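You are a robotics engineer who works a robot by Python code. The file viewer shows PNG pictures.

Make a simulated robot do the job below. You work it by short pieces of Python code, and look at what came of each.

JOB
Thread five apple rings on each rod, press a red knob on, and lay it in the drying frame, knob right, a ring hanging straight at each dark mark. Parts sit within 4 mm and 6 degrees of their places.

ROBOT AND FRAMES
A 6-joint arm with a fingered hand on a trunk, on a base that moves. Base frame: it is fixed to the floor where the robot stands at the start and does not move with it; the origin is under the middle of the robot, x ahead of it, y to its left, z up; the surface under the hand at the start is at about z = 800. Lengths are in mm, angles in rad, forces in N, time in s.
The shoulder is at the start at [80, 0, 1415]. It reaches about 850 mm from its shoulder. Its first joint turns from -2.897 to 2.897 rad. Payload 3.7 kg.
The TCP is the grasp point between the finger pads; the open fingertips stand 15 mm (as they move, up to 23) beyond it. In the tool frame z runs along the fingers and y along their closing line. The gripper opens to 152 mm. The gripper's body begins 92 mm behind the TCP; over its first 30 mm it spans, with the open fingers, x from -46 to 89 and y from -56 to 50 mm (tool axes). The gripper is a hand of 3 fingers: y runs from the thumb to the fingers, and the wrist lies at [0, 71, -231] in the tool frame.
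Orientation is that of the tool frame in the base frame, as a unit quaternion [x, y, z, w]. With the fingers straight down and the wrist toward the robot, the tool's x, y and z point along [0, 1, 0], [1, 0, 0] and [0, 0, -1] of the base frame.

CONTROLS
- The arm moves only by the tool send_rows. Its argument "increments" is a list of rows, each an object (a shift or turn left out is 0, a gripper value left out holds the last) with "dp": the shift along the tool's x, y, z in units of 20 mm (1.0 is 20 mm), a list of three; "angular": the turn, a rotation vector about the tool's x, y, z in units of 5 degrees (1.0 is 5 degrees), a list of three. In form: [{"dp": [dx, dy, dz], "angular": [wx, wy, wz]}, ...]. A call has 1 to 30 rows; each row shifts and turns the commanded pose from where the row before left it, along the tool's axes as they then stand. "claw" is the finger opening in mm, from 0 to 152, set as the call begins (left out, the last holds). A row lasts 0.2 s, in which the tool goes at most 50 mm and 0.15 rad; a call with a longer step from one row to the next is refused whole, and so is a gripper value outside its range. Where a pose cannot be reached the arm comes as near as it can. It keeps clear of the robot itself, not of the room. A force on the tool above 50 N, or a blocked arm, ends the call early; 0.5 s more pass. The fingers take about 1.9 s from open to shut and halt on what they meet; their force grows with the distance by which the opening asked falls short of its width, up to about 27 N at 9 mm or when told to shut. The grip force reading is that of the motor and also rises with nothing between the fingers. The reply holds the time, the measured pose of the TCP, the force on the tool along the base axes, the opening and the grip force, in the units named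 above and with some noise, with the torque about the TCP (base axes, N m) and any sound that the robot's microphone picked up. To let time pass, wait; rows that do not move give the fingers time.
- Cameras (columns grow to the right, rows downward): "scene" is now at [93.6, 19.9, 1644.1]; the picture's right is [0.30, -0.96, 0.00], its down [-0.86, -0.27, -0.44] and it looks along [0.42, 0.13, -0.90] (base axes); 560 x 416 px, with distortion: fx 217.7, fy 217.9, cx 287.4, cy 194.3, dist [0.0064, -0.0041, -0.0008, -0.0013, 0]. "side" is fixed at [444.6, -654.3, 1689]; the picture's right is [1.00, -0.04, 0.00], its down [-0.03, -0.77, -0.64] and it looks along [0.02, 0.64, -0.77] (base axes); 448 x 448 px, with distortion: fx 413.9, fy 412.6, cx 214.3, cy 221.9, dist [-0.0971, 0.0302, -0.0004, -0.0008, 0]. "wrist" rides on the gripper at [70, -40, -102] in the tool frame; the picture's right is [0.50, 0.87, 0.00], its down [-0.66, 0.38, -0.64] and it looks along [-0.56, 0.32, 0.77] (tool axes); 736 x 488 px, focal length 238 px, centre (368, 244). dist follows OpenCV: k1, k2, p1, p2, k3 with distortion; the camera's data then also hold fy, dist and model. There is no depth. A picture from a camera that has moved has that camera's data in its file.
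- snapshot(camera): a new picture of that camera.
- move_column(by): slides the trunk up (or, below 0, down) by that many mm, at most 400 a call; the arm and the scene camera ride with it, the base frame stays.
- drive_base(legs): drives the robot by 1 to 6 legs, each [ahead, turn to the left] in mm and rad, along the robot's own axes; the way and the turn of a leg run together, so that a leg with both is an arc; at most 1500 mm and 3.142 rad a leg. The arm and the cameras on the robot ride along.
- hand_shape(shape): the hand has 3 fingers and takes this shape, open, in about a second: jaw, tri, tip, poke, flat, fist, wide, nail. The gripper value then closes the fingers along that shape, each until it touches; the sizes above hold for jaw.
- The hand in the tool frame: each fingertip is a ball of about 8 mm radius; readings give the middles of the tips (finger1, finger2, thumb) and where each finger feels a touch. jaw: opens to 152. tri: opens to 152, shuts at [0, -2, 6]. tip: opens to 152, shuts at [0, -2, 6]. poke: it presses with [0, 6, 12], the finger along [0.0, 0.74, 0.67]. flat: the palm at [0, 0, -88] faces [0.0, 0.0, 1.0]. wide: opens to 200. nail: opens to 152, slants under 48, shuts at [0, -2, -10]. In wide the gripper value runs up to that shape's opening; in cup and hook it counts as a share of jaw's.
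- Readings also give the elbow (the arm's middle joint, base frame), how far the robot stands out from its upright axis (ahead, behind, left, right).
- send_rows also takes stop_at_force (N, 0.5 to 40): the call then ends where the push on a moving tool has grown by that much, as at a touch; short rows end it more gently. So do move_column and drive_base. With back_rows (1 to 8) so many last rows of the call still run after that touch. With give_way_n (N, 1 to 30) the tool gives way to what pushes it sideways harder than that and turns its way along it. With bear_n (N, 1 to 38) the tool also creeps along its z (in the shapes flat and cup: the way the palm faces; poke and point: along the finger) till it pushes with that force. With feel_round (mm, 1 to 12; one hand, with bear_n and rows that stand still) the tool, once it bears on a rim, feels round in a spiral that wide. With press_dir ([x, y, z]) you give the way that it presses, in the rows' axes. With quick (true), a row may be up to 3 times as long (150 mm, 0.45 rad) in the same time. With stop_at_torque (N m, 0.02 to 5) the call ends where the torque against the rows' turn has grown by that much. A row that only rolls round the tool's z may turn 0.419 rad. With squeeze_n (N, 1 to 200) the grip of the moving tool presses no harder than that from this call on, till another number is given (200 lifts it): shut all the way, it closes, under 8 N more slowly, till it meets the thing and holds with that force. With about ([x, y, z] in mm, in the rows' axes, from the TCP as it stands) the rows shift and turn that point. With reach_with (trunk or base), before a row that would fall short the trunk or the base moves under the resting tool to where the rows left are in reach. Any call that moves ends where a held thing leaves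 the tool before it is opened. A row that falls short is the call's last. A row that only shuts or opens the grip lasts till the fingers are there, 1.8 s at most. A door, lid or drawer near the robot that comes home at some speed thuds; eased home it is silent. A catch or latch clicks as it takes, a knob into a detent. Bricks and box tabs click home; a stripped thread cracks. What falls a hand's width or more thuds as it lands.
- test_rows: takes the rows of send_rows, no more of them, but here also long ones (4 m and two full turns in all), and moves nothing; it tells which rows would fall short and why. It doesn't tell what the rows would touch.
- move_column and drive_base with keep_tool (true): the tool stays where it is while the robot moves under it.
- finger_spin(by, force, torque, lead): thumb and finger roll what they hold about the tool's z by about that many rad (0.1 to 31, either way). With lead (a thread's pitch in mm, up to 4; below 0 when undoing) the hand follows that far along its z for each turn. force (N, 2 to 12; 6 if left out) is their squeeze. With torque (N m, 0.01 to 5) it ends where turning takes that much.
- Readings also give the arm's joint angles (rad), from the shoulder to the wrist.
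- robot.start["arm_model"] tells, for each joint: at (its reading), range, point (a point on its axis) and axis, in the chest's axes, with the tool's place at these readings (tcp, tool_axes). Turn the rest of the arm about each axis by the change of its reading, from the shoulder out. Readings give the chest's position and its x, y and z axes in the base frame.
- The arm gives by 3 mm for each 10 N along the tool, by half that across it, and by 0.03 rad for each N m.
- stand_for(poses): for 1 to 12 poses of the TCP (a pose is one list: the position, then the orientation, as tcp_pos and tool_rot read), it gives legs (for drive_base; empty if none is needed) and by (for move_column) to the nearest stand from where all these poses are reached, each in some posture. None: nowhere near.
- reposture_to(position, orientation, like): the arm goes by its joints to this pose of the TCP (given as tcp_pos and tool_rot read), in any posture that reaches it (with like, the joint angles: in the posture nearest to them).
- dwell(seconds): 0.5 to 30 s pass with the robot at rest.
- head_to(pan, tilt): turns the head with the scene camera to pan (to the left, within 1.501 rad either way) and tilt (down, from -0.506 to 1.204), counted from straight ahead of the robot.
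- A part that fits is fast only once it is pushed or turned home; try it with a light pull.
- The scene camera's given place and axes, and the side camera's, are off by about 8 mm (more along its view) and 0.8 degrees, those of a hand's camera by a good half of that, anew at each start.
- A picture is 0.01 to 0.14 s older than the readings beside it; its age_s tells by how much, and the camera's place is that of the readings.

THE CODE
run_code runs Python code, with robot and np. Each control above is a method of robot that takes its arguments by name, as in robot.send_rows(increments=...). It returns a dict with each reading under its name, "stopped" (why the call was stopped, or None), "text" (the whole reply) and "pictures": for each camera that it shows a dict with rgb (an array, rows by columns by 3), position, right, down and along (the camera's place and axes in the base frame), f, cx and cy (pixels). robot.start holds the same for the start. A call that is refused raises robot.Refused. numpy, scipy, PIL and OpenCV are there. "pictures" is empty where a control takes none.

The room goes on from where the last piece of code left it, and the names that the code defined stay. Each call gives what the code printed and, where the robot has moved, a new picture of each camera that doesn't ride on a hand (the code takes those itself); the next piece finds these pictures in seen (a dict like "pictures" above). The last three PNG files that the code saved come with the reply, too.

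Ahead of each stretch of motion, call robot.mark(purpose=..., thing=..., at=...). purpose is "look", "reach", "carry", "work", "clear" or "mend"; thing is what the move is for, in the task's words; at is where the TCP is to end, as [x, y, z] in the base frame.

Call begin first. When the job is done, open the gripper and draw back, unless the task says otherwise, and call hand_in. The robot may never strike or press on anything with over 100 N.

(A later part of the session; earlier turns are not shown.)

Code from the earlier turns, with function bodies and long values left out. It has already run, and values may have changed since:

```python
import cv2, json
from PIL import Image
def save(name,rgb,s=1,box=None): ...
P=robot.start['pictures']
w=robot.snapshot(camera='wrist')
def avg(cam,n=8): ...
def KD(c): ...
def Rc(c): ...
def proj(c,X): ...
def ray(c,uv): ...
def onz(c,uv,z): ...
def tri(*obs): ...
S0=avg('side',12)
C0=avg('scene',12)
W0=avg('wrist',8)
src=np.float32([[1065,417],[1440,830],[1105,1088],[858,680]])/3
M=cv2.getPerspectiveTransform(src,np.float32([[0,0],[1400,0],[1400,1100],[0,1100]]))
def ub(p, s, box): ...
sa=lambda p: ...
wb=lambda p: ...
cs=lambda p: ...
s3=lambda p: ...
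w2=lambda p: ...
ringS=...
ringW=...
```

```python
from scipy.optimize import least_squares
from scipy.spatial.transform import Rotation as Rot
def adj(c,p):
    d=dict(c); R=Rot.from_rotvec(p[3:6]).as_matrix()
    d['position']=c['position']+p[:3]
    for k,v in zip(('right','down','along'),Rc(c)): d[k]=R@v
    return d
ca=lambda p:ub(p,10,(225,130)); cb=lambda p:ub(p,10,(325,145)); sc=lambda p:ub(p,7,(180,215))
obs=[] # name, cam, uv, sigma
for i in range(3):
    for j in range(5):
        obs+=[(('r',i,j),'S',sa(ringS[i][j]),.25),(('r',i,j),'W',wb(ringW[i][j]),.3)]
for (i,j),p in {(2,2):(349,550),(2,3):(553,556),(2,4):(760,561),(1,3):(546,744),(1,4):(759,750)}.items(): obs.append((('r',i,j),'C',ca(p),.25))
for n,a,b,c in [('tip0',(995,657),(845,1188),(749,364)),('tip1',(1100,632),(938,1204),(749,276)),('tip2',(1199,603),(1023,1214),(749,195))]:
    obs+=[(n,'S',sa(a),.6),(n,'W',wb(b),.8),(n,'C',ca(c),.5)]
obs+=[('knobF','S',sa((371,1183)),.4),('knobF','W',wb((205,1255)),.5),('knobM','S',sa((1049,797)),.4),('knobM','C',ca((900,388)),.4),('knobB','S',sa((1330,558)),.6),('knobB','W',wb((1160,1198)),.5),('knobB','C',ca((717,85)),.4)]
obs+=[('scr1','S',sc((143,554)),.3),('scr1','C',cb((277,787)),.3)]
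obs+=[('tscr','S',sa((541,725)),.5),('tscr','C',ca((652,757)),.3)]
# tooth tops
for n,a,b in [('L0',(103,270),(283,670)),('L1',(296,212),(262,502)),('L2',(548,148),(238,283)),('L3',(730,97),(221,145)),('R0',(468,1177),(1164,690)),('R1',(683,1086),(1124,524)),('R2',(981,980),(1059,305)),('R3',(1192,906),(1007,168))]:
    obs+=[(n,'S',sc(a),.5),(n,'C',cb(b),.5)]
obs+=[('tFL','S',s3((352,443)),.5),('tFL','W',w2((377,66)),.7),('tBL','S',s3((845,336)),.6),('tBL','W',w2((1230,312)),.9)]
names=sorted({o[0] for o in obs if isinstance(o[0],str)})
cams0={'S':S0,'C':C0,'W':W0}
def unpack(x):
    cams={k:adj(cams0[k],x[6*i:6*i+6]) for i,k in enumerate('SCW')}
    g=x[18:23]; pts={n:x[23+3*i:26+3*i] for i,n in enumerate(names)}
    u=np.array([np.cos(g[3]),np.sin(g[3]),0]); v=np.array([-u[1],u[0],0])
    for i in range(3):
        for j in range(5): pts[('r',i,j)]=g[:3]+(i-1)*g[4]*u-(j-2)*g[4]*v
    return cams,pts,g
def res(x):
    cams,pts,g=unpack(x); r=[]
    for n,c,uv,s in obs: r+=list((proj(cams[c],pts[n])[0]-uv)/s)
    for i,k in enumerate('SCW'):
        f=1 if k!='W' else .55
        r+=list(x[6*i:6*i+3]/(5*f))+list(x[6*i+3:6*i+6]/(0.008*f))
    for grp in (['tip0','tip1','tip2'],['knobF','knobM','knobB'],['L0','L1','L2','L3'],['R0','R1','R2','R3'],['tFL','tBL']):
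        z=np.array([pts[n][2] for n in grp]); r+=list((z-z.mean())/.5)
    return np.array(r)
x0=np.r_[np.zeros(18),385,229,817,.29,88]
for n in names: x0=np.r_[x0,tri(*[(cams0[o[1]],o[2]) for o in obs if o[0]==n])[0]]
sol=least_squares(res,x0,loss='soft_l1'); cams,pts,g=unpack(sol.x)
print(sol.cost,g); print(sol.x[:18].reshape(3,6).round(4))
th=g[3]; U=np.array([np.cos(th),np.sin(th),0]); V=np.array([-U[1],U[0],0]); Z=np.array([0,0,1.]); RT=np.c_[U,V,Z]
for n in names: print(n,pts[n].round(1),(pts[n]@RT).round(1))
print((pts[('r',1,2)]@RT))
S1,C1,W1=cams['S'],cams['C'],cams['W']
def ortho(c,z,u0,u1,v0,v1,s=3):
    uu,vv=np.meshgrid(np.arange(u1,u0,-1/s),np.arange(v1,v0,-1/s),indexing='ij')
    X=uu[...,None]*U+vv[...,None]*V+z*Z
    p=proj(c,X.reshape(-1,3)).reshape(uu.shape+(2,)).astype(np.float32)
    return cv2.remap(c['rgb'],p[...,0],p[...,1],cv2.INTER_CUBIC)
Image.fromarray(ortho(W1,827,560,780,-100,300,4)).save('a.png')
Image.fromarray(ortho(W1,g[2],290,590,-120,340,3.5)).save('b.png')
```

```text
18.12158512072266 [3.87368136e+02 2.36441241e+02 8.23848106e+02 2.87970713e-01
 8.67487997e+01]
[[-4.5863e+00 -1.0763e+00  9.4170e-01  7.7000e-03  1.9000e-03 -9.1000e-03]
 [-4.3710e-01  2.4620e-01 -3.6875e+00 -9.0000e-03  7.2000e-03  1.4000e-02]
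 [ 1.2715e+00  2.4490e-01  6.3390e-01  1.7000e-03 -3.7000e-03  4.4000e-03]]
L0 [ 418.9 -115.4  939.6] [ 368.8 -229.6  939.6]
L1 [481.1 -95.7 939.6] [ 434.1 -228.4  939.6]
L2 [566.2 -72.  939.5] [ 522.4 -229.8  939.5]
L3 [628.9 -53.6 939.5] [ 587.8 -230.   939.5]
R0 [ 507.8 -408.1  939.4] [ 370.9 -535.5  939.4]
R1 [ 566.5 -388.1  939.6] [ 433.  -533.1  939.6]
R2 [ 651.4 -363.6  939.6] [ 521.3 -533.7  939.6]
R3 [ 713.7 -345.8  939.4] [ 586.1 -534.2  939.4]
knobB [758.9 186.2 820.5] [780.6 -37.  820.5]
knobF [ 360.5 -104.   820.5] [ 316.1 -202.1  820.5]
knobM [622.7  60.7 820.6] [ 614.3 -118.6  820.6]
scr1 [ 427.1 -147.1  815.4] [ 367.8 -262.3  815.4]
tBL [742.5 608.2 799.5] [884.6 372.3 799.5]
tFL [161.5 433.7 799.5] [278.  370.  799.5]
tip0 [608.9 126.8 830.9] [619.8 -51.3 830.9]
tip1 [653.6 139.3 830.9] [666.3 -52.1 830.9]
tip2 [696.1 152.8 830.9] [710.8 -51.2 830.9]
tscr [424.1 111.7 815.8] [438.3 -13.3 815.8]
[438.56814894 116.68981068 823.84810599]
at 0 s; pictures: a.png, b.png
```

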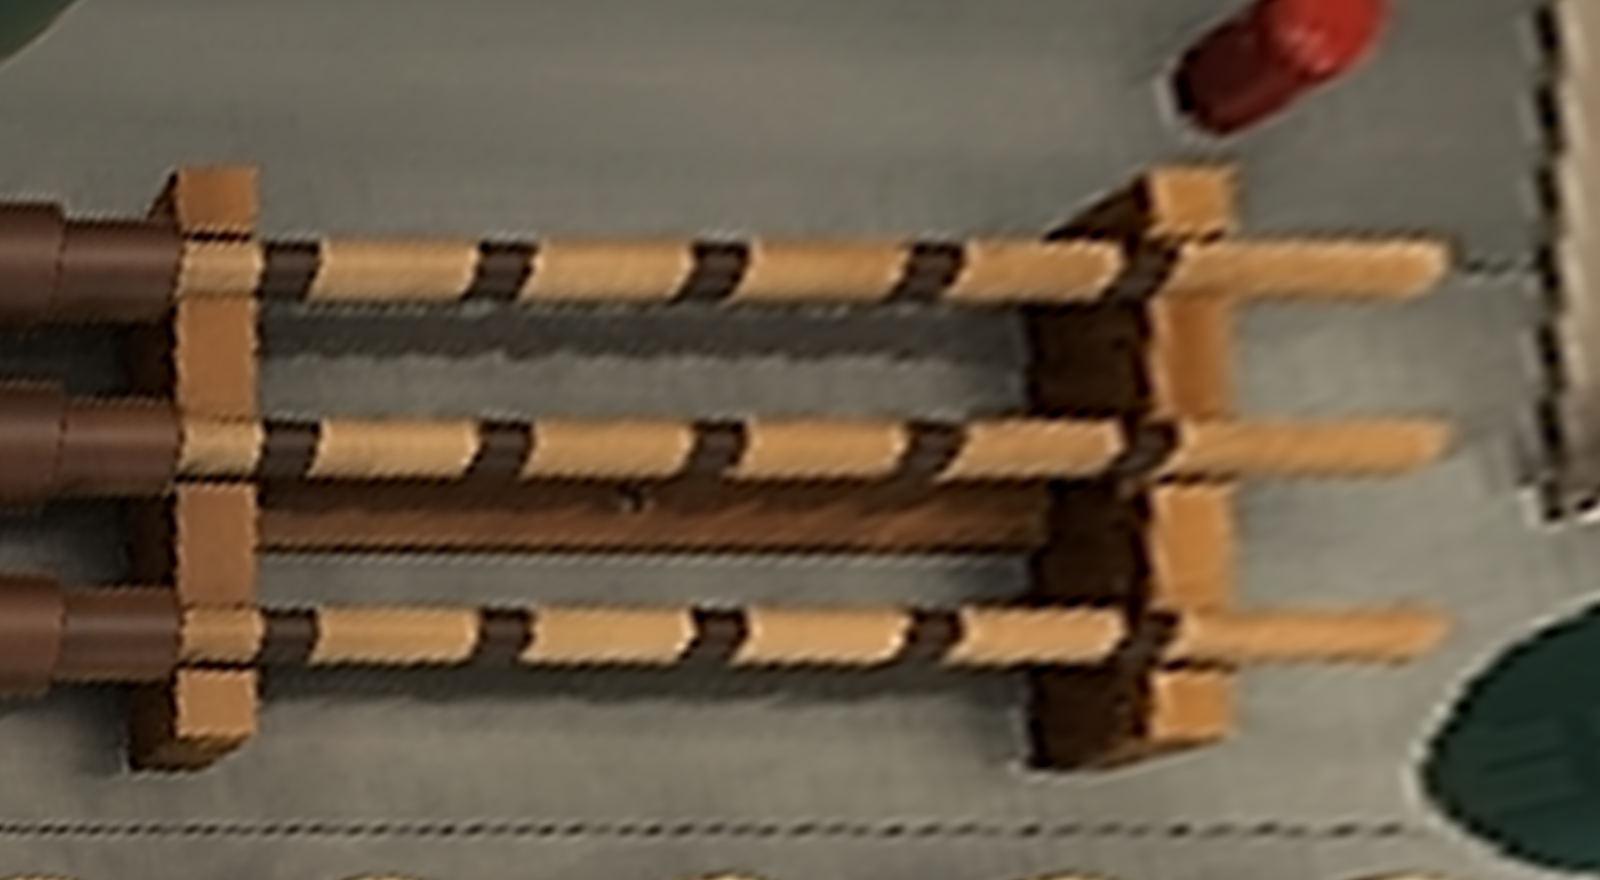

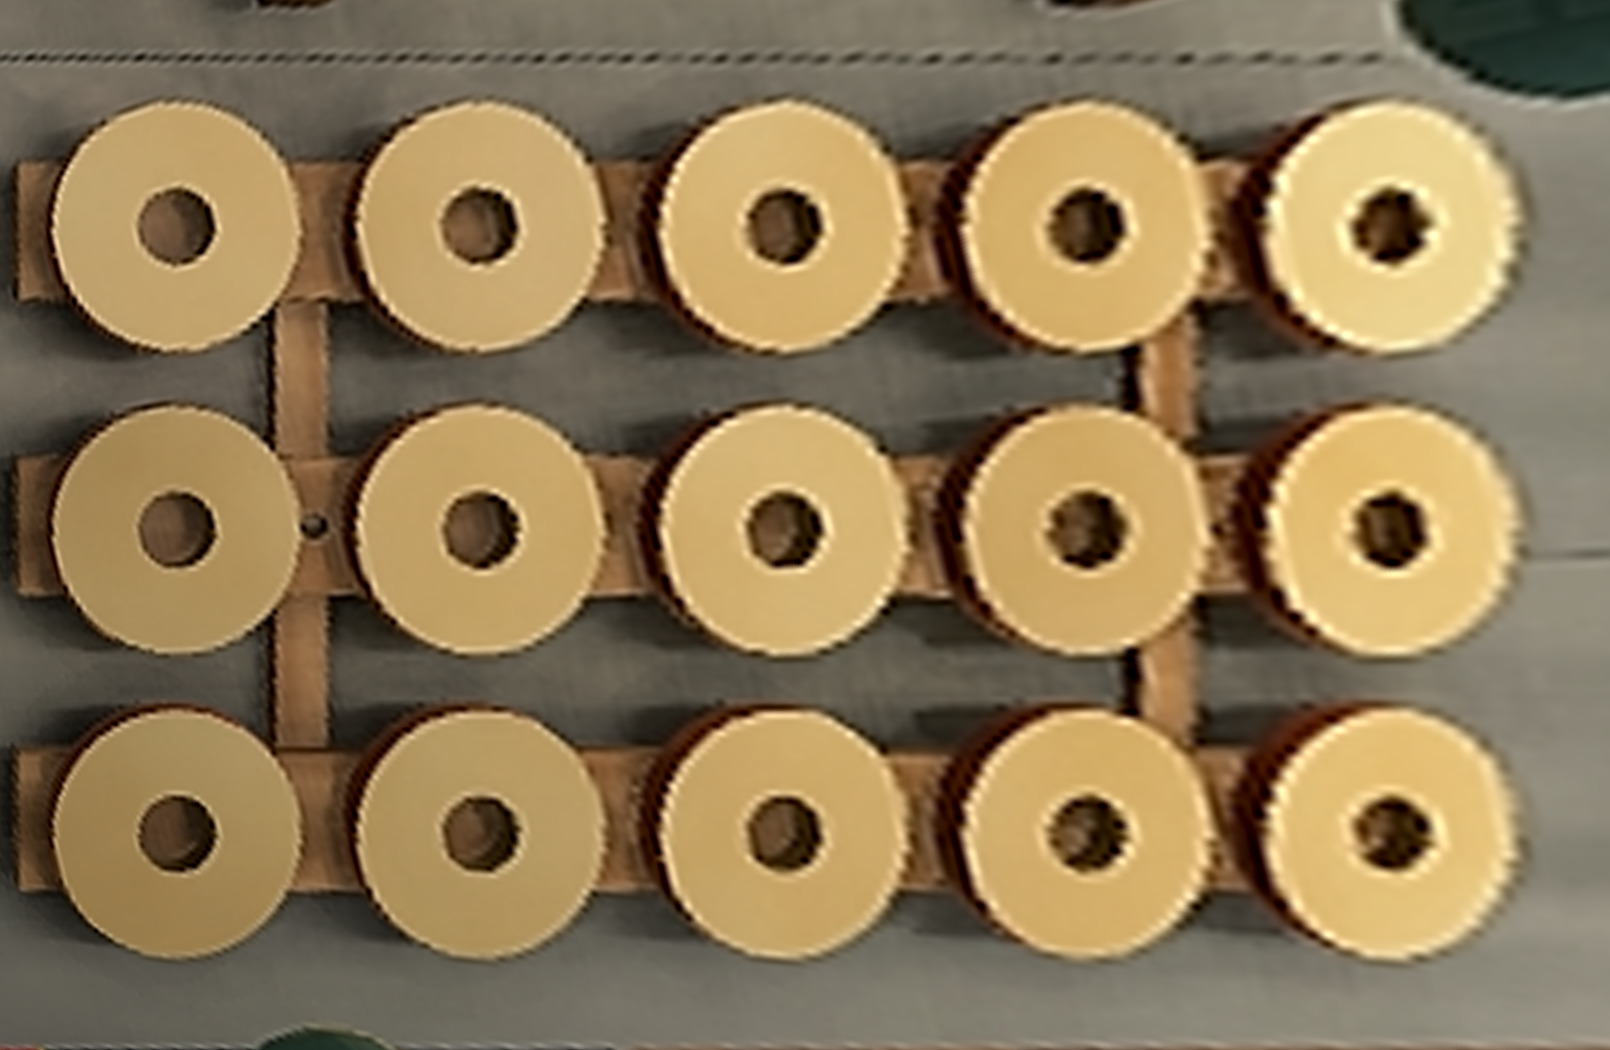

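```python
def grid(im,u0,u1,v0,v1,s,step=20):
    im=im.copy()
    for u in np.arange(np.ceil(u0/step)*step,u1,step):
        y=int((u1-u)*s); cv2.line(im,(0,y),(12,y),(0,255,255),1); cv2.putText(im,str(int(u)),(14,y+4),0,.45,(0,255,255),1)
    for v in np.arange(np.ceil(v0/step)*step,v1,step):
        x=int((v1-v)*s); cv2.line(im,(x,0),(x,12),(0,255,255),1); cv2.putText(im,str(int(v)),(x-14,26),0,.45,(0,255,255),1)
    return im
def osave(n,c,z,u0,u1,v0,v1,s,step=20): Image.fromarray(grid(ortho(c,z,u0,u1,v0,v1,s),u0,u1,v0,v1,s,step)).save(n)
osave('a.png',W1,830,590,750,180,340,7,10)
osave('b.png',S1,800,250,920,-640,420,1.4,50)
osave('c.png',S1,939.5,330,630,-580,-180,3.5,20)
```

```text
at 0 s; pictures: a.png, b.png, c.png
```

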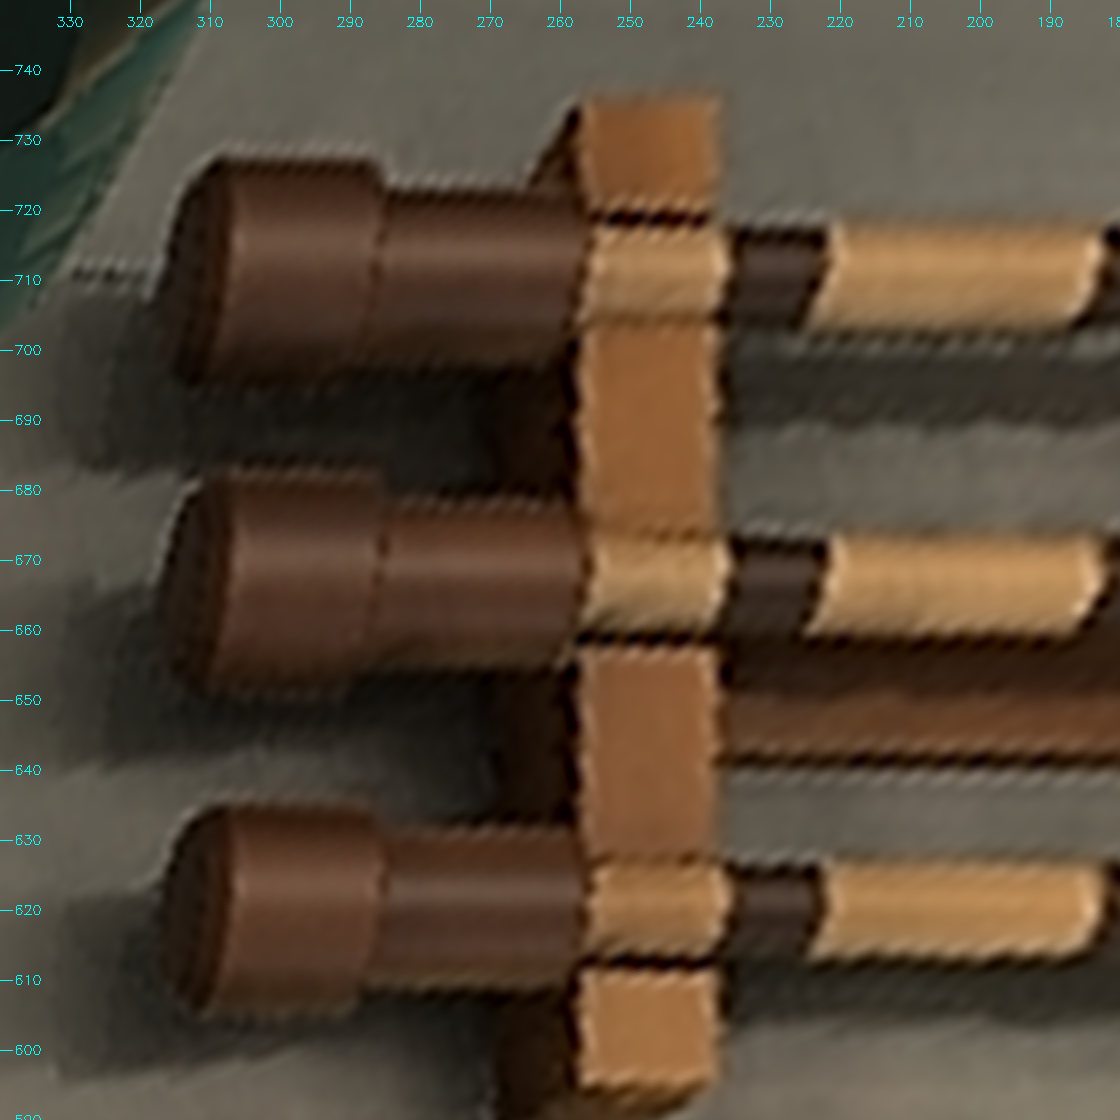

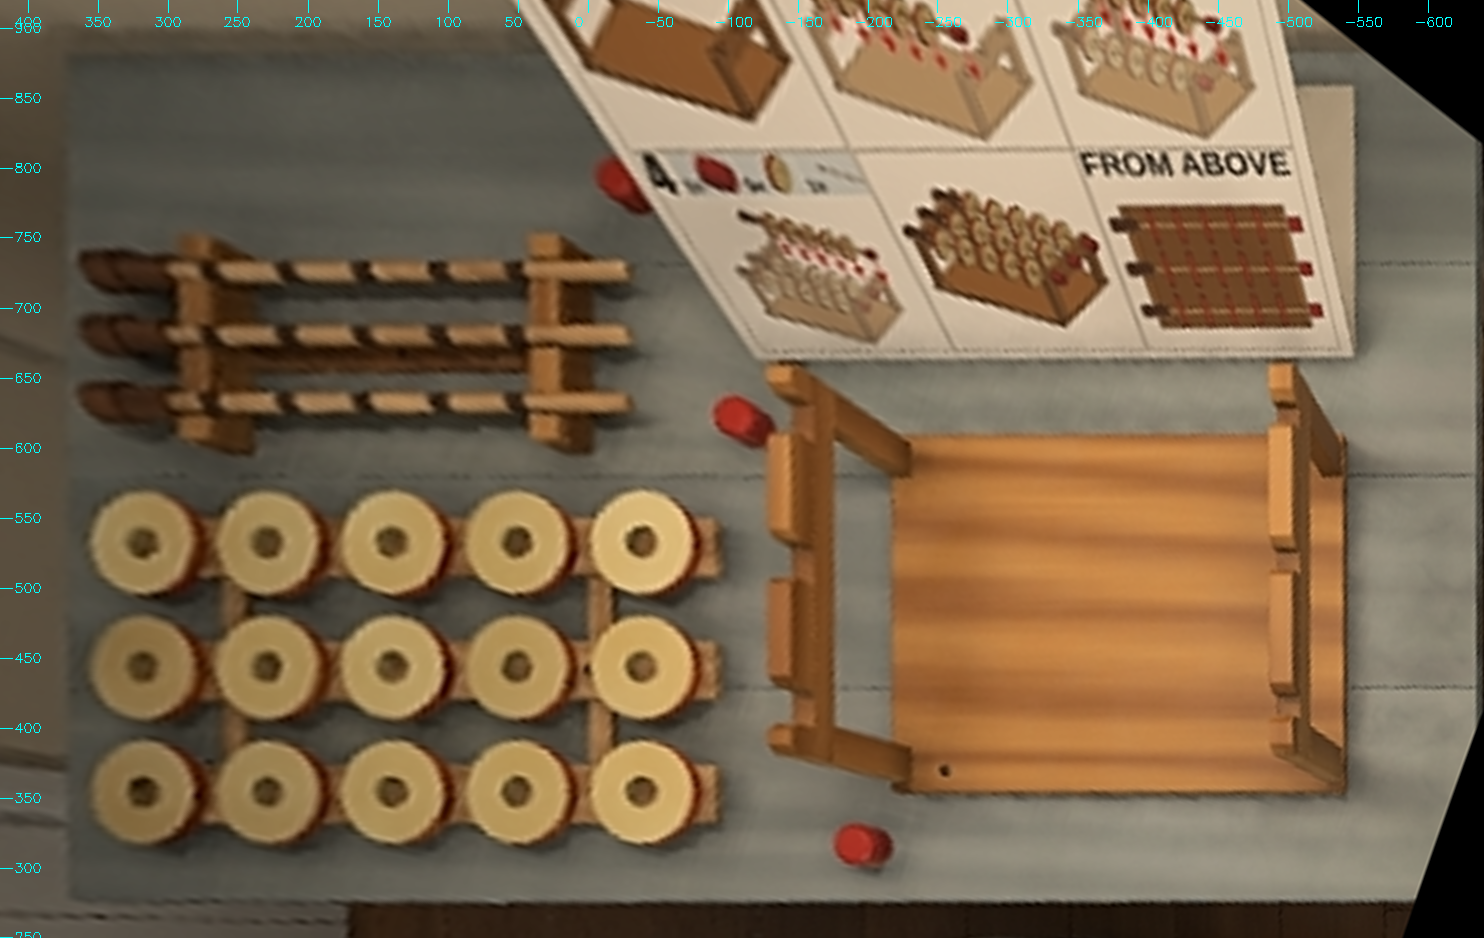

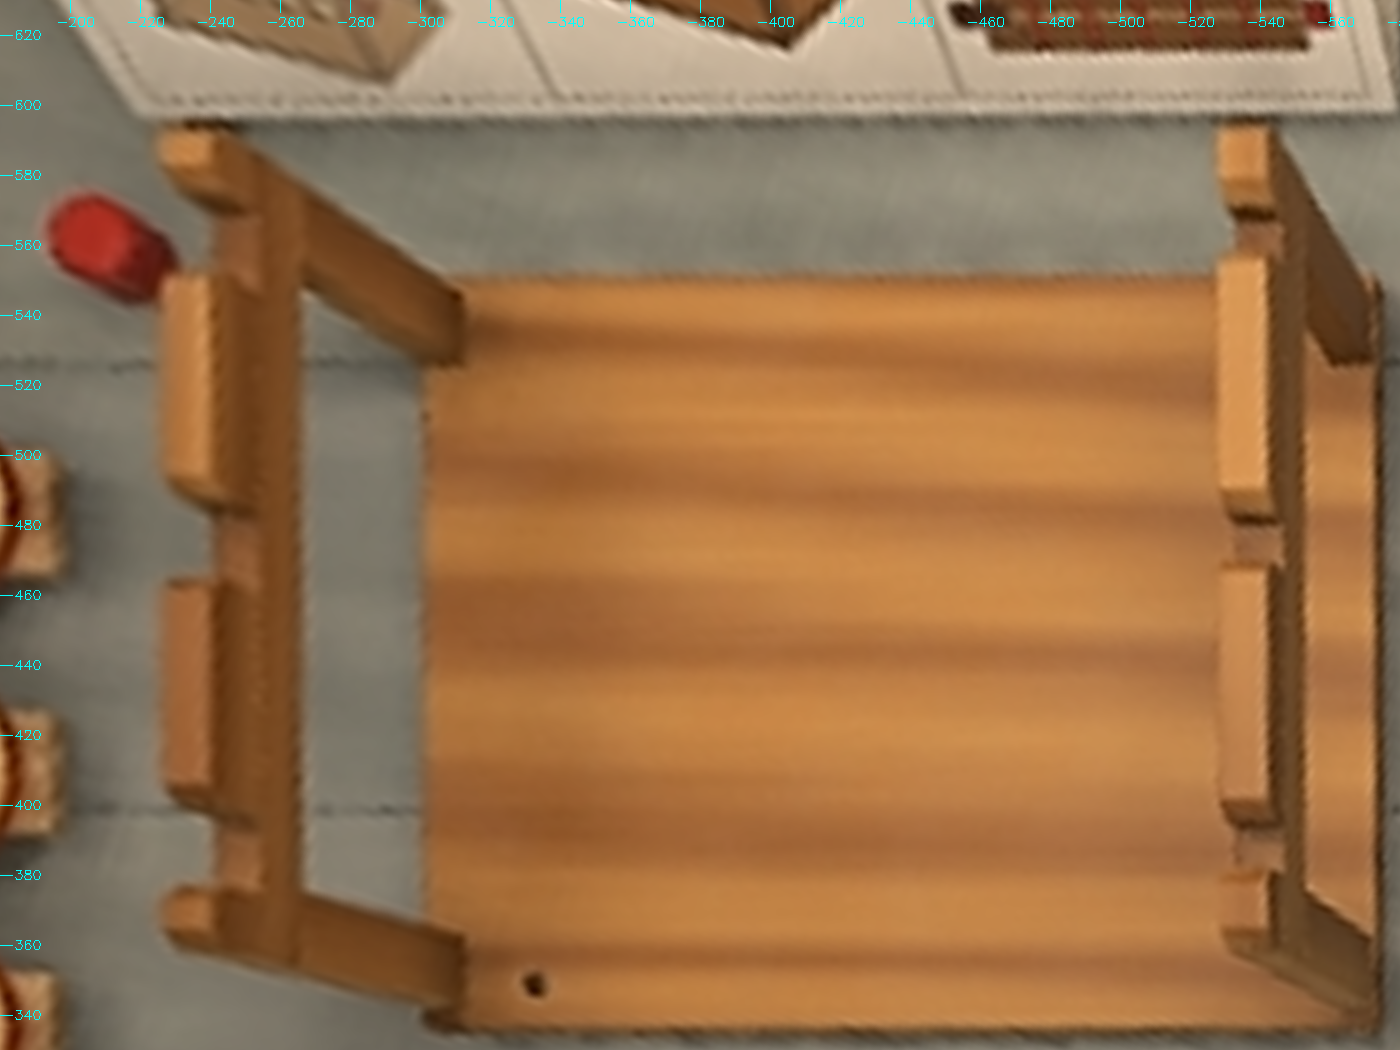

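```python
AM=robot.start['arm_model']; q0=np.array(AM['at']); JR=np.array(AM['range']); JP=np.array(AM['point']); JA=np.array(AM['axis'])
JI=[0,1,3,4,5,6]
def fk(q,chest=np.array([0.7,1.1,1415.])):
    R=np.eye(3); t=np.zeros(3); P=[];A=[]
    for i in JI:
        a=JA[i]/np.linalg.norm(JA[i]); P.append(R@JP[i]+t+chest); A.append(R@a)
        Ri=Rot.from_rotvec(a*(q[i]-q0[i])).as_matrix(); t=R@(JP[i]-Ri@JP[i])+t; R=R@Ri
    return R@np.array(AM['tcp'])+t+chest, R@np.array(AM['tool_axes']).T, np.array(P), np.array(A)
def ik(p,R,q,chest=np.array([0.7,1.1,1415.]),it=60):
    q=np.array(q,float)
    for k in range(it):
        p1,R1,P,A=fk(q,chest); e=np.r_[(p-p1)/300,Rot.from_matrix(R@R1.T).as_rotvec()]
        if np.linalg.norm(e)<2e-4: break
        J=np.r_[np.cross(A,p1-P).T/300,A.T]
        dq=J.T@np.linalg.solve(J@J.T+1e-4*np.eye(6),e); dq*=min(1,.4/np.abs(dq).max())
        q[JI]+=dq; q=np.clip(q,JR[:,0],JR[:,1])
    return q,np.linalg.norm(e)
def margin(q): return np.minimum(q-JR[:,0],JR[:,1]-q)[JI].min()
def T(u,v,z): return u*U+v*V+z*Z
def Rdown(yaw): # tool z down, tool y at angle yaw from U (ccw)
    y=np.cos(yaw)*U+np.sin(yaw)*V; z=-Z; return np.c_[np.cross(y,z),y,z]
rng=np.random.default_rng(0)
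def allik(p,R,chest=np.array([0.7,1.1,1415.]),n=25):
    out=[]
    for k in range(n):
        q,e=ik(p,R,rng.uniform(JR[:,0],JR[:,1]),chest)
        if e<1e-3 and not any(np.abs(q-o).max()<.05 for o in out): out.append(q)
    return out
for cz in (1415,1300):
  for yaw in range(0,360,45):
    print(cz,yaw,[o[JI].round(2).tolist() for o in allik(T(620,170,835),Rdown(np.radians(yaw)),np.array([.7,1.1,cz]),12)])
R0=Rot.from_quat(robot.start['tool_rot']).as_matrix(); p0=np.array(robot.start['tcp_pos'])
im=cv2.resize(S0['rgb'][0:100,120:230],None,fx=12,fy=12,interpolation=cv2.INTER_CUBIC); im=(255*(im/255.)**.6).astype(np.uint8)
for t in robot.start['fingertips']+[[0,0,-88],[0,0,-141],[0,71,-231],[70,-40,-102]]:
    uv=(proj(S1,p0+R0@np.array(t))[0]-[120,0]+.5)*12-.5; cv2.circle(im,tuple(uv.astype(int)),5,(255,0,0),-1)
for z in(-88,-110,-141):
  for a in np.radians(np.arange(0,360,6)):
    uv=(proj(S1,p0+R0@np.array([46*np.cos(a),46*np.sin(a),z]))[0]-[120,0]+.5)*12-.5; cv2.circle(im,tuple(uv.astype(int)),2,(255,255,0),-1)
Image.fromarray(im).save('a.png')
Image.fromarray(cv2.resize((255*(W0['rgb']/255.)**.6).astype(np.uint8),None,fx=2,fy=2)).save('b.png')
```

```text
1415 0 []
1415 45 []
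1415 90 []
1415 135 []
1415 180 []
1415 225 []
1415 270 []
1415 315 []
1300 0 []
1300 45 []
1300 90 []
1300 135 [[-0.75, 0.9, 0.61, -0.68, -1.32, -1.79]]
1300 180 [[-0.67, 0.69, 1.03, -0.28, -1.08, -2.71]]
1300 225 [[-0.57, 0.71, 1.0, 0.36, -1.1, 2.58]]
1300 270 [[-0.51, 0.97, 0.46, 0.7, -1.32, 1.65]]
1300 315 []
at 0 s; pictures: a.png, b.png
```

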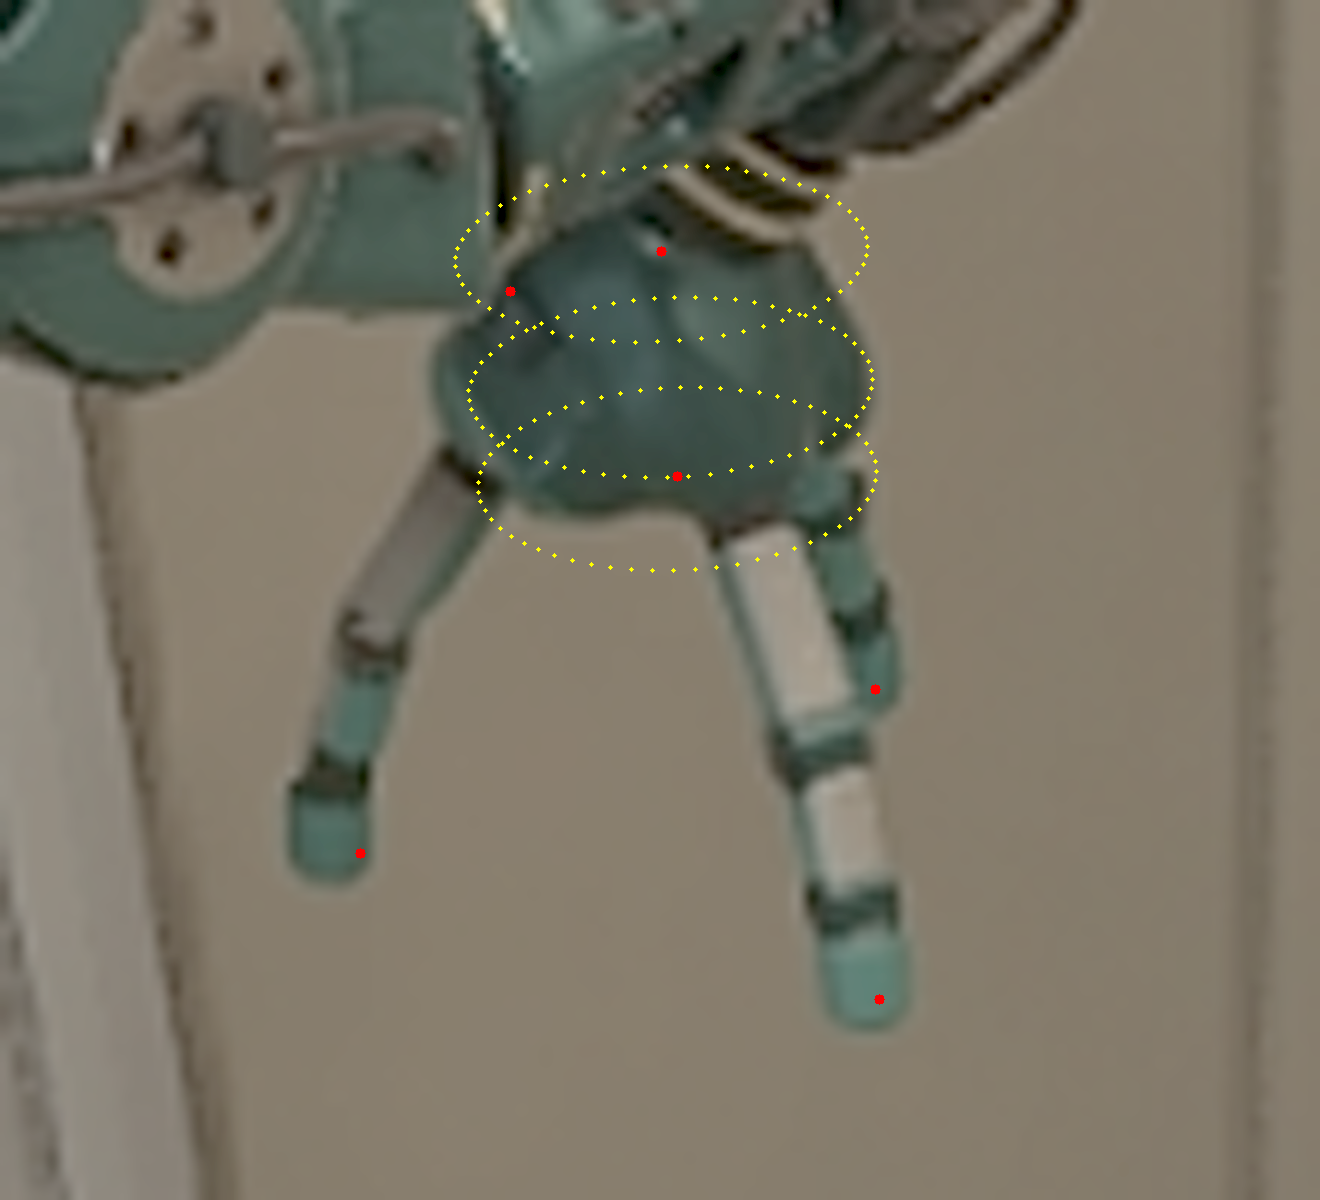

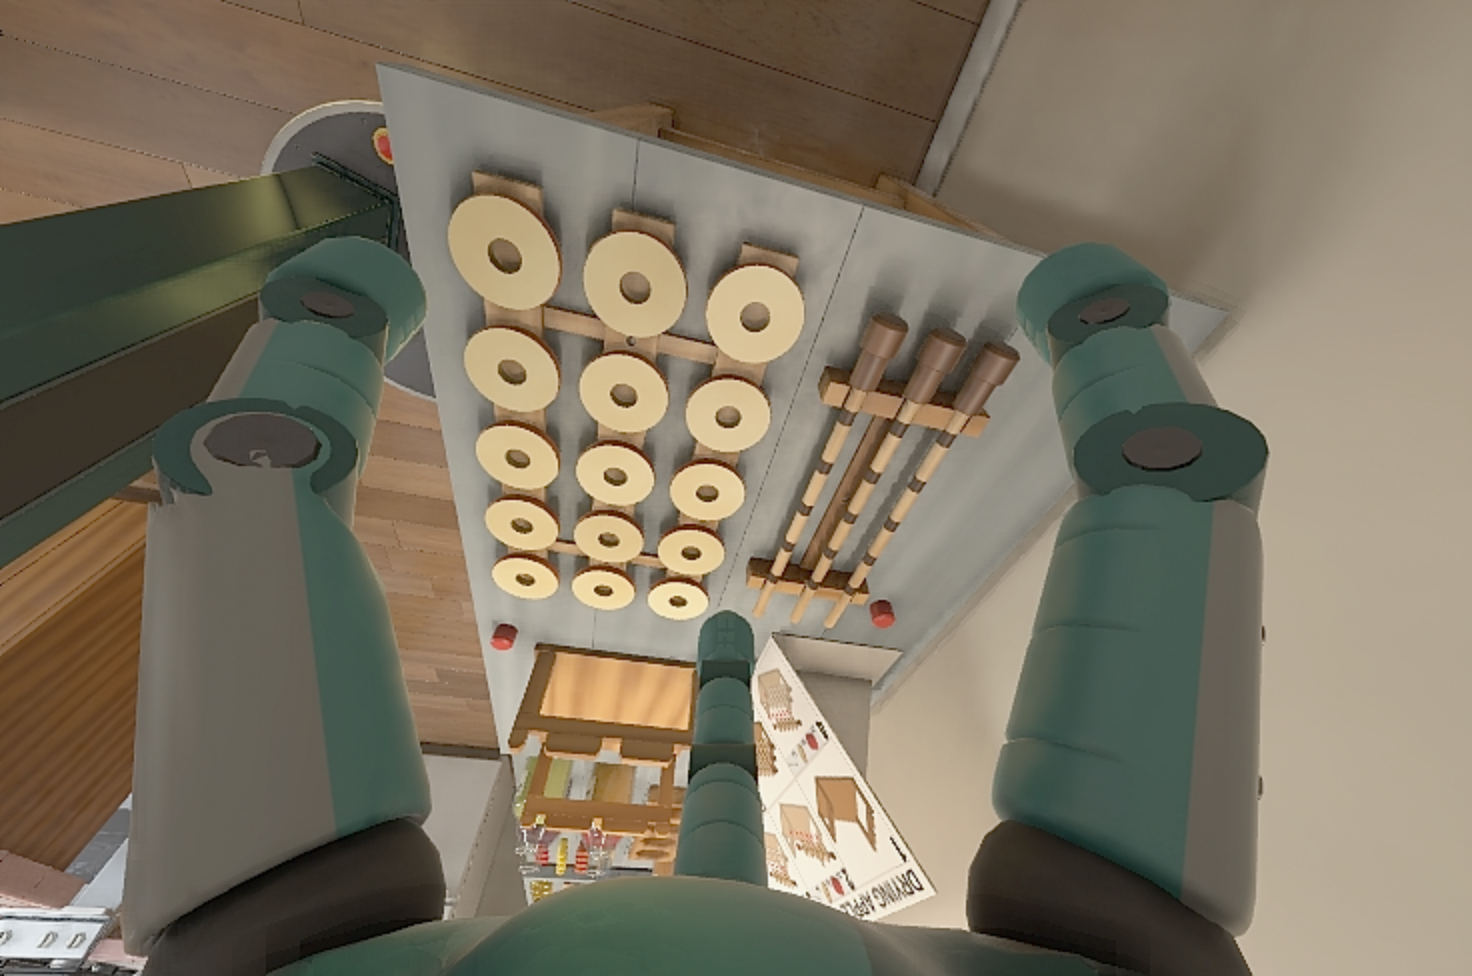

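```python
def hd(a): return np.cos(a)*U+np.sin(a)*V
rad=np.radians
def lean(R,dirdeg,ang): # lean the hand's body toward dirdeg by ang degrees
    return Rot.from_rotvec(np.cross(Z,hd(rad(dirdeg)))*rad(ang)).as_matrix()@R
def Rring(dirdeg,ang): return lean(Rdown(rad(dirdeg-60)),dirdeg,ang)
def Rside(zdeg,up=1):
    z=hd(rad(zdeg)); x=up*Z; return np.c_[x,np.cross(z,x),z]
US,VS=480,-140
K={'rod1':(T(620,170,845),Rdown(np.pi)),'rod3':(T(711,170,845),Rdown(np.pi)),
 'stand-90':(T(US,VS,945),Rside(-90)),'stand-60':(T(US,VS,945),Rside(-60)),'stand-30':(T(US,VS,945),Rside(-30)),
 'ring00':(T(352,290,832),Rring(180,14)),'ring04':(T(352,-57,832),Rring(180,14)),'ring20':(T(525,290,832),Rring(180,14)),
 'top':(T(US,VS,1200),Rring(160,26)),'bot':(T(US,VS,870),Rring(160,26)),
 'kF':(T(316,-202,826),Rdown(rad(100))),'kM':(T(614,-119,826),Rdown(rad(140))),'kB':(T(781,-37,826),Rdown(rad(160))),
 'press':(T(US,VS,1200),Rdown(rad(120))),
 'lay1':(T(389,-345,943),Rdown(np.pi)),'lay3':(T(566,-345,943),Rdown(np.pi)),
 'lay1b':(T(389,-345,943),Rdown(0)),'lay3b':(T(566,-345,943),Rdown(0)),
 'spr1':(T(389,-510,960),lean(Rdown(rad(90)),90,30)),'spr3':(T(566,-510,960),lean(Rdown(rad(90)),90,30)),'spr1s':(T(389,-275,960),lean(Rdown(rad(90)),90,30))}
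for n,(p,R) in K.items():
    for cz in (1380,1280,1200):
        print(n,cz,[o[JI].round(2).tolist() for o in allik(p,R,np.array([.7,1.1,cz]),10)])
```

```text
rod1 1380 []
rod1 1280 [[-0.67, 0.7, 1.13, -0.27, -1.18, -2.74]]
rod1 1200 [[-0.67, 0.77, 1.3, -0.25, -1.42, -2.8]]
rod3 1380 []
rod3 1280 []
rod3 1200 [[-0.62, 1.26, 0.24, -0.28, -0.85, -2.7], [-0.62, 1.25, 0.25, 2.86, 0.85, 0.44]]
stand-90 1380 [[-0.62, 0.22, 1.05, -1.68, -1.22, -2.82]]
stand-90 1280 []
stand-90 1200 [[-0.62, 0.18, 1.8, -1.41, -1.23, 2.7]]
stand-60 1380 [[-0.49, -0.15, 1.5, 1.22, 0.59, 0.41], [2.65, -1.13, 1.5, 0.58, -1.89, -1.37]]
stand-60 1280 [[-0.49, -0.2, 1.93, -1.32, -0.57, 2.85], [-0.49, -0.2, 1.93, 1.82, 0.57, -0.29]]
stand-60 1200 [[-0.49, -0.16, 2.2, -0.94, -0.71, 2.37], [-0.49, -0.16, 2.2, 2.21, 0.71, -0.77]]
stand-30 1380 [[0.08, -0.3, 1.62, -1.18, 0.59, 2.68], [0.08, -0.3, 1.62, 1.96, -0.59, -0.46]]
stand-30 1280 [[0.08, -0.35, 2.05, 1.37, -0.55, 0.24], [0.08, -0.35, 2.05, -1.77, 0.55, -2.91]]
stand-30 1200 [[0.08, -0.32, 2.33, 0.95, -0.68, 0.74]]
ring00 1380 []
ring00 1280 []
ring00 1200 []
ring04 1380 [[-0.43, -0.33, 2.04, -0.72, -1.25, -1.8]]
ring04 1280 [[-0.43, -0.27, 2.38, -0.67, -1.56, -2.06]]
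ring04 1200 []
ring20 1380 []
ring20 1280 [[-1.1, 0.73, 0.98, -0.85, -1.72, -1.33]]
ring20 1200 [[-1.1, 0.77, 1.2, -0.9, -1.89, -1.54]]
top 1380 []
top 1280 []
top 1200 []
bot 1380 [[-0.24, 0.0, 1.79, -0.85, -1.26, -1.6]]
bot 1280 [[-0.24, 0.08, 2.09, -0.8, -1.52, -1.88]]
bot 1200 [[-0.24, 0.23, 2.26, -0.81, -1.74, -2.11]]
kF 1380 [[0.17, -0.14, 1.91, -0.56, -1.36, -2.2]]
kF 1280 [[0.17, -0.06, 2.23, -0.55, -1.69, -2.4]]
kF 1200 [[0.17, 0.1, 2.41, -0.6, -1.98, -2.6]]
kM 1380 [[-0.18, 0.63, 0.81, -0.48, -0.89, -2.35]]
kM 1280 [[-0.18, 0.61, 1.24, -0.39, -1.26, -2.54]]
kM 1200 [[-0.18, 0.68, 1.42, -0.37, -1.49, -2.64]]
kB 1380 []
kB 1280 []
kB 1200 []
press 1380 []
press 1280 []
press 1200 []
lay1 1380 [[0.64, 0.37, 1.71, 0.54, -1.61, 2.37]]
lay1 1280 [[0.64, 0.53, 1.88, 0.57, -1.89, 2.54]]
lay1 1200 []
lay3 1380 [[0.37, 0.78, 0.98, 0.44, -1.2, 2.44]]
lay3 1280 [[0.37, 0.85, 1.2, 0.41, -1.48, 2.57]]
lay3 1200 [[0.37, 0.97, 1.27, 0.41, -1.65, 2.64]]
lay1b 1380 []
lay1b 1280 []
lay1b 1200 []
lay3b 1380 []
lay3b 1280 []
lay3b 1200 []
spr1 1380 [[0.5, 0.45, 1.4, -0.92, -0.99, -2.19]]
spr1 1280 [[0.5, 0.54, 1.64, -0.79, -1.21, -2.47]]
spr1 1200 [[0.5, 0.67, 1.74, -0.74, -1.38, -2.64]]
spr3 1380 []
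spr3 1280 [[0.28, 1.07, 0.55, -1.14, -1.06, -1.84]]
spr3 1200 [[0.28, 1.1, 0.79, -1.02, -1.19, -2.1]]
spr1s 1380 [[-0.05, 0.1, 1.91, -1.15, -1.51, -2.07]]
spr1s 1280 []
spr1s 1200 [[-0.05, 0.43, 2.26, -1.2, -1.78, -2.69]]
at 0 s; pictures: none, as the robot has not moved
```

```python
TA=np.array(AM['tool_axes']).T; WT=TA.T@(JP[5]-np.array(AM['tcp'])); A6T=TA.T@JA[6]
SH=JP[1]; e0=JP[3]-SH; f0=JP[5]-JP[3]; az0=np.arctan2(*(JP[5]-SH)[[1,0]]); h0=np.array([np.cos(az0),np.sin(az0),0])
L1=np.hypot(e0@h0,e0[2]); L2=np.hypot(f0@h0,f0[2]); a1=np.arctan2(e0[2],e0@h0); a2=np.arctan2(f0[2],f0@h0)
wrap=lambda a:(a+np.pi)%(2*np.pi)-np.pi
def sang(a,b,ax):
    a=a-ax*(a@ax); b=b-ax*(b@ax); return np.arctan2(np.cross(a,b)@ax,a@b)
def aik(p,R,chest,flip=False):
    W=p+R@WT-chest-SH; d=np.linalg.norm(W); q=q0.copy()
    c=(d*d-L1*L1-L2*L2)/(2*L1*L2)
    if abs(c)>1: return None
    b=np.arccos(c); el=np.arctan2(W[2],np.hypot(*W[:2])); A1=el-np.arctan2(L2*np.sin(b),L1+L2*np.cos(b))
    q[0]=q0[0]-wrap(np.arctan2(W[1],W[0])-az0); q[1]=q0[1]+(A1-a1); q[3]=q0[3]+(b-(a2-a1))
    _,_,P,A=fk(q,chest); a6=R@A6T; a6/=np.linalg.norm(a6); ang=np.arccos(np.clip(A[3]@a6,-1,1))
    q[4]=wrap(q0[4]+sang(A[5],a6,A[3])+(np.pi if flip else 0)); q[5]=ang if flip else -ang
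    _,R1,P,A=fk(q,chest); q[6]=wrap(q0[6]+sang(R1[:,0],R[:,0],A[5]))
    return q
CH=lambda z,du=0,dv=0: np.array([.7,1.1,z])+du*U+dv*V
def sh(q): return None if q is None else (q[JI].round(2).tolist(),round(margin(q),2))
print(WT,L1,L2,sh(aik(p0,R0,CH(1415))))
for us in (440,480,520,560):
  for cz in (1380,1415,1470):
    print(us,cz,'top',sh(aik(T(us,VS,1195),Rring(160,26),CH(cz))),'top14',sh(aik(T(us,VS,1195),Rring(160,14),CH(cz))),'bot',sh(aik(T(us,VS,870),Rring(160,26),CH(cz))))
    print('     press',[sh(aik(T(us,VS,1190),Rdown(rad(y)),CH(cz))) for y in (120,150,190)])
```

```text
[-3.7930000e-02  7.0776940e+01 -2.3050711e+02] 342.98894913598394 264.0925959382554 ([-0.89, 1.2, 0.4, 0.59, -2.01, 1.03], np.float64(-0.01))
440 1380 top ([-0.23, 0.63, 2.53, -1.03, -2.16, -2.69], np.float64(-0.15)) top14 ([-0.19, 0.73, 2.37, -1.06, -2.28, -2.81], np.float64(-0.27)) bot ([-0.23, -0.11, 1.91, -0.85, -1.26, -1.61], np.float64(0.65))
     press [([-0.12, 0.79, 2.24, -0.78, -2.37, -3.01], np.float64(-0.36)), ([-0.02, 0.77, 2.32, -0.24, -2.39, -3.12], np.float64(-0.39)), ([0.13, 0.78, 2.28, 0.55, -2.38, 3.08], np.float64(-0.37))]
440 1415 top ([-0.23, 0.49, 2.53, -0.96, -2.08, -2.55], np.float64(-0.08)) top14 ([-0.19, 0.62, 2.37, -0.98, -2.22, -2.69], np.float64(-0.21)) bot ([-0.23, -0.12, 1.78, -0.88, -1.18, -1.51], np.float64(0.78))
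     press [([-0.12, 0.68, 2.25, -0.72, -2.29, -2.92], np.float64(-0.29)), ([-0.02, 0.66, 2.33, -0.22, -2.29, -3.09], np.float64(-0.29)), ([0.13, 0.67, 2.29, 0.5, -2.29, 3.01], np.float64(-0.28))]
440 1470 top ([-0.23, 0.3, 2.48, -0.87, -1.94, -2.34], np.float64(0.07)) top14 ([-0.19, 0.44, 2.35, -0.88, -2.1, -2.5], np.float64(-0.1)) bot ([-0.23, -0.09, 1.55, -0.97, -1.05, -1.32], np.float64(0.96))
     press [([-0.12, 0.52, 2.23, -0.63, -2.16, -2.78], np.float64(-0.15)), ([-0.02, 0.49, 2.31, -0.19, -2.11, -3.04], np.float64(-0.1)), ([0.13, 0.5, 2.28, 0.44, -2.13, 2.91], np.float64(-0.12))]
480 1380 top ([-0.24, 0.65, 2.38, -0.97, -2.09, -2.56], np.float64(-0.08)) top14 ([-0.2, 0.76, 2.21, -0.98, -2.21, -2.67], np.float64(-0.21)) bot ([-0.24, 0.0, 1.79, -0.85, -1.26, -1.6], np.float64(0.74))
     press [([-0.14, 0.83, 2.07, -0.72, -2.28, -2.89], np.float64(-0.27)), ([-0.05, 0.81, 2.16, -0.24, -2.27, -3.08], np.float64(-0.27)), ([0.08, 0.81, 2.13, 0.45, -2.27, 3.01], np.float64(-0.26))]
480 1415 top ([-0.24, 0.54, 2.37, -0.92, -2.02, -2.45], np.float64(-0.01)) top14 ([-0.2, 0.66, 2.21, -0.93, -2.16, -2.57], np.float64(-0.15)) bot ([-0.24, 0.0, 1.66, -0.89, -1.18, -1.49], np.float64(0.83))
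     press [([-0.14, 0.73, 2.08, -0.67, -2.21, -2.82], np.float64(-0.2)), ([-0.05, 0.7, 2.17, -0.22, -2.18, -3.05], np.float64(-0.18)), ([0.08, 0.71, 2.14, 0.42, -2.19, 2.96], np.float64(-0.18))]
480 1470 top ([-0.24, 0.37, 2.33, -0.85, -1.89, -2.28], np.float64(0.12)) top14 ([-0.2, 0.51, 2.19, -0.85, -2.05, -2.41], np.float64(-0.04)) bot ([-0.24, 0.03, 1.42, -0.97, -1.05, -1.3], np.float64(0.96))
     press [([-0.14, 0.59, 2.07, -0.61, -2.08, -2.71], np.float64(-0.08)), ([-0.05, 0.55, 2.15, -0.2, -2.02, -3.01], np.float64(-0.01)), ([0.08, 0.56, 2.13, 0.38, -2.04, 2.88], np.float64(-0.03))]
520 1380 top ([-0.24, 0.69, 2.22, -0.92, -2.02, -2.45], np.float64(-0.01)) top14 ([-0.21, 0.81, 2.04, -0.92, -2.14, -2.54], np.float64(-0.14)) bot ([-0.24, 0.12, 1.65, -0.86, -1.25, -1.58], np.float64(0.76))
     press [([-0.15, 0.88, 1.9, -0.67, -2.18, -2.79], np.float64(-0.18)), ([-0.07, 0.85, 1.99, -0.24, -2.15, -3.03], np.float64(-0.15)), ([0.05, 0.85, 1.97, 0.39, -2.16, 2.96], np.float64(-0.15))]
520 1415 top ([-0.24, 0.59, 2.21, -0.89, -1.96, -2.36], np.float64(0.05)) top14 ([-0.21, 0.71, 2.05, -0.88, -2.09, -2.46], np.float64(-0.08)) bot ([-0.24, 0.12, 1.51, -0.9, -1.17, -1.47], np.float64(0.84))
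     press [([-0.15, 0.79, 1.91, -0.64, -2.12, -2.73], np.float64(-0.11)), ([-0.07, 0.76, 2.0, -0.23, -2.07, -3.01], np.float64(-0.07)), ([0.05, 0.76, 1.98, 0.37, -2.08, 2.92], np.float64(-0.08))]
520 1470 top ([-0.24, 0.44, 2.18, -0.84, -1.84, -2.21], np.float64(0.17)) top14 ([-0.21, 0.58, 2.03, -0.82, -1.99, -2.33], np.float64(0.02)) bot ([-0.24, 0.15, 1.26, -0.99, -1.04, -1.27], np.float64(0.97))
     press [([-0.15, 0.66, 1.9, -0.59, -2.0, -2.64], np.float64(0.0)), ([-0.07, 0.62, 1.99, -0.21, -1.93, -2.98], np.float64(0.03)), ([0.05, 0.63, 1.97, 0.34, -1.94, 2.87], np.float64(0.06))]
560 1380 top ([-0.25, 0.74, 2.05, -0.89, -1.95, -2.35], np.float64(0.06)) top14 ([-0.22, 0.86, 1.86, -0.87, -2.07, -2.43], np.float64(-0.06)) bot ([-0.25, 0.24, 1.48, -0.87, -1.23, -1.54], np.float64(0.78))
     press [([-0.16, 0.94, 1.71, -0.63, -2.08, -2.69], np.float64(-0.08)), ([-0.09, 0.9, 1.82, -0.24, -2.04, -2.99], np.float64(-0.03)), ([0.02, 0.91, 1.8, 0.34, -2.04, 2.92], np.float64(-0.04))]
560 1415 top ([-0.25, 0.65, 2.05, -0.86, -1.89, -2.27], np.float64(0.12)) top14 ([-0.22, 0.78, 1.87, -0.84, -2.02, -2.36], np.float64(-0.01)) bot ([-0.25, 0.24, 1.34, -0.92, -1.14, -1.43], np.float64(0.87))
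     press [([-0.16, 0.86, 1.72, -0.61, -2.03, -2.65], np.float64(-0.02)), ([-0.09, 0.82, 1.82, -0.23, -1.96, -2.97], np.float64(0.03)), ([0.02, 0.82, 1.81, 0.33, -1.97, 2.89], np.float64(0.04))]
560 1470 top ([-0.25, 0.52, 2.01, -0.83, -1.78, -2.14], np.float64(0.23)) top14 ([-0.22, 0.65, 1.85, -0.8, -1.92, -2.25], np.float64(0.09)) bot ([-0.25, 0.29, 1.06, -1.02, -1.01, -1.21], np.float64(1.0))
     press [([-0.16, 0.74, 1.71, -0.58, -1.92, -2.57], np.float64(0.09)), ([-0.09, 0.7, 1.81, -0.22, -1.83, -2.94], np.float64(0.06)), ([0.02, 0.7, 1.79, 0.31, -1.84, 2.85], np.float64(0.15))]
at 0 s; pictures: none, as the robot has not moved
```

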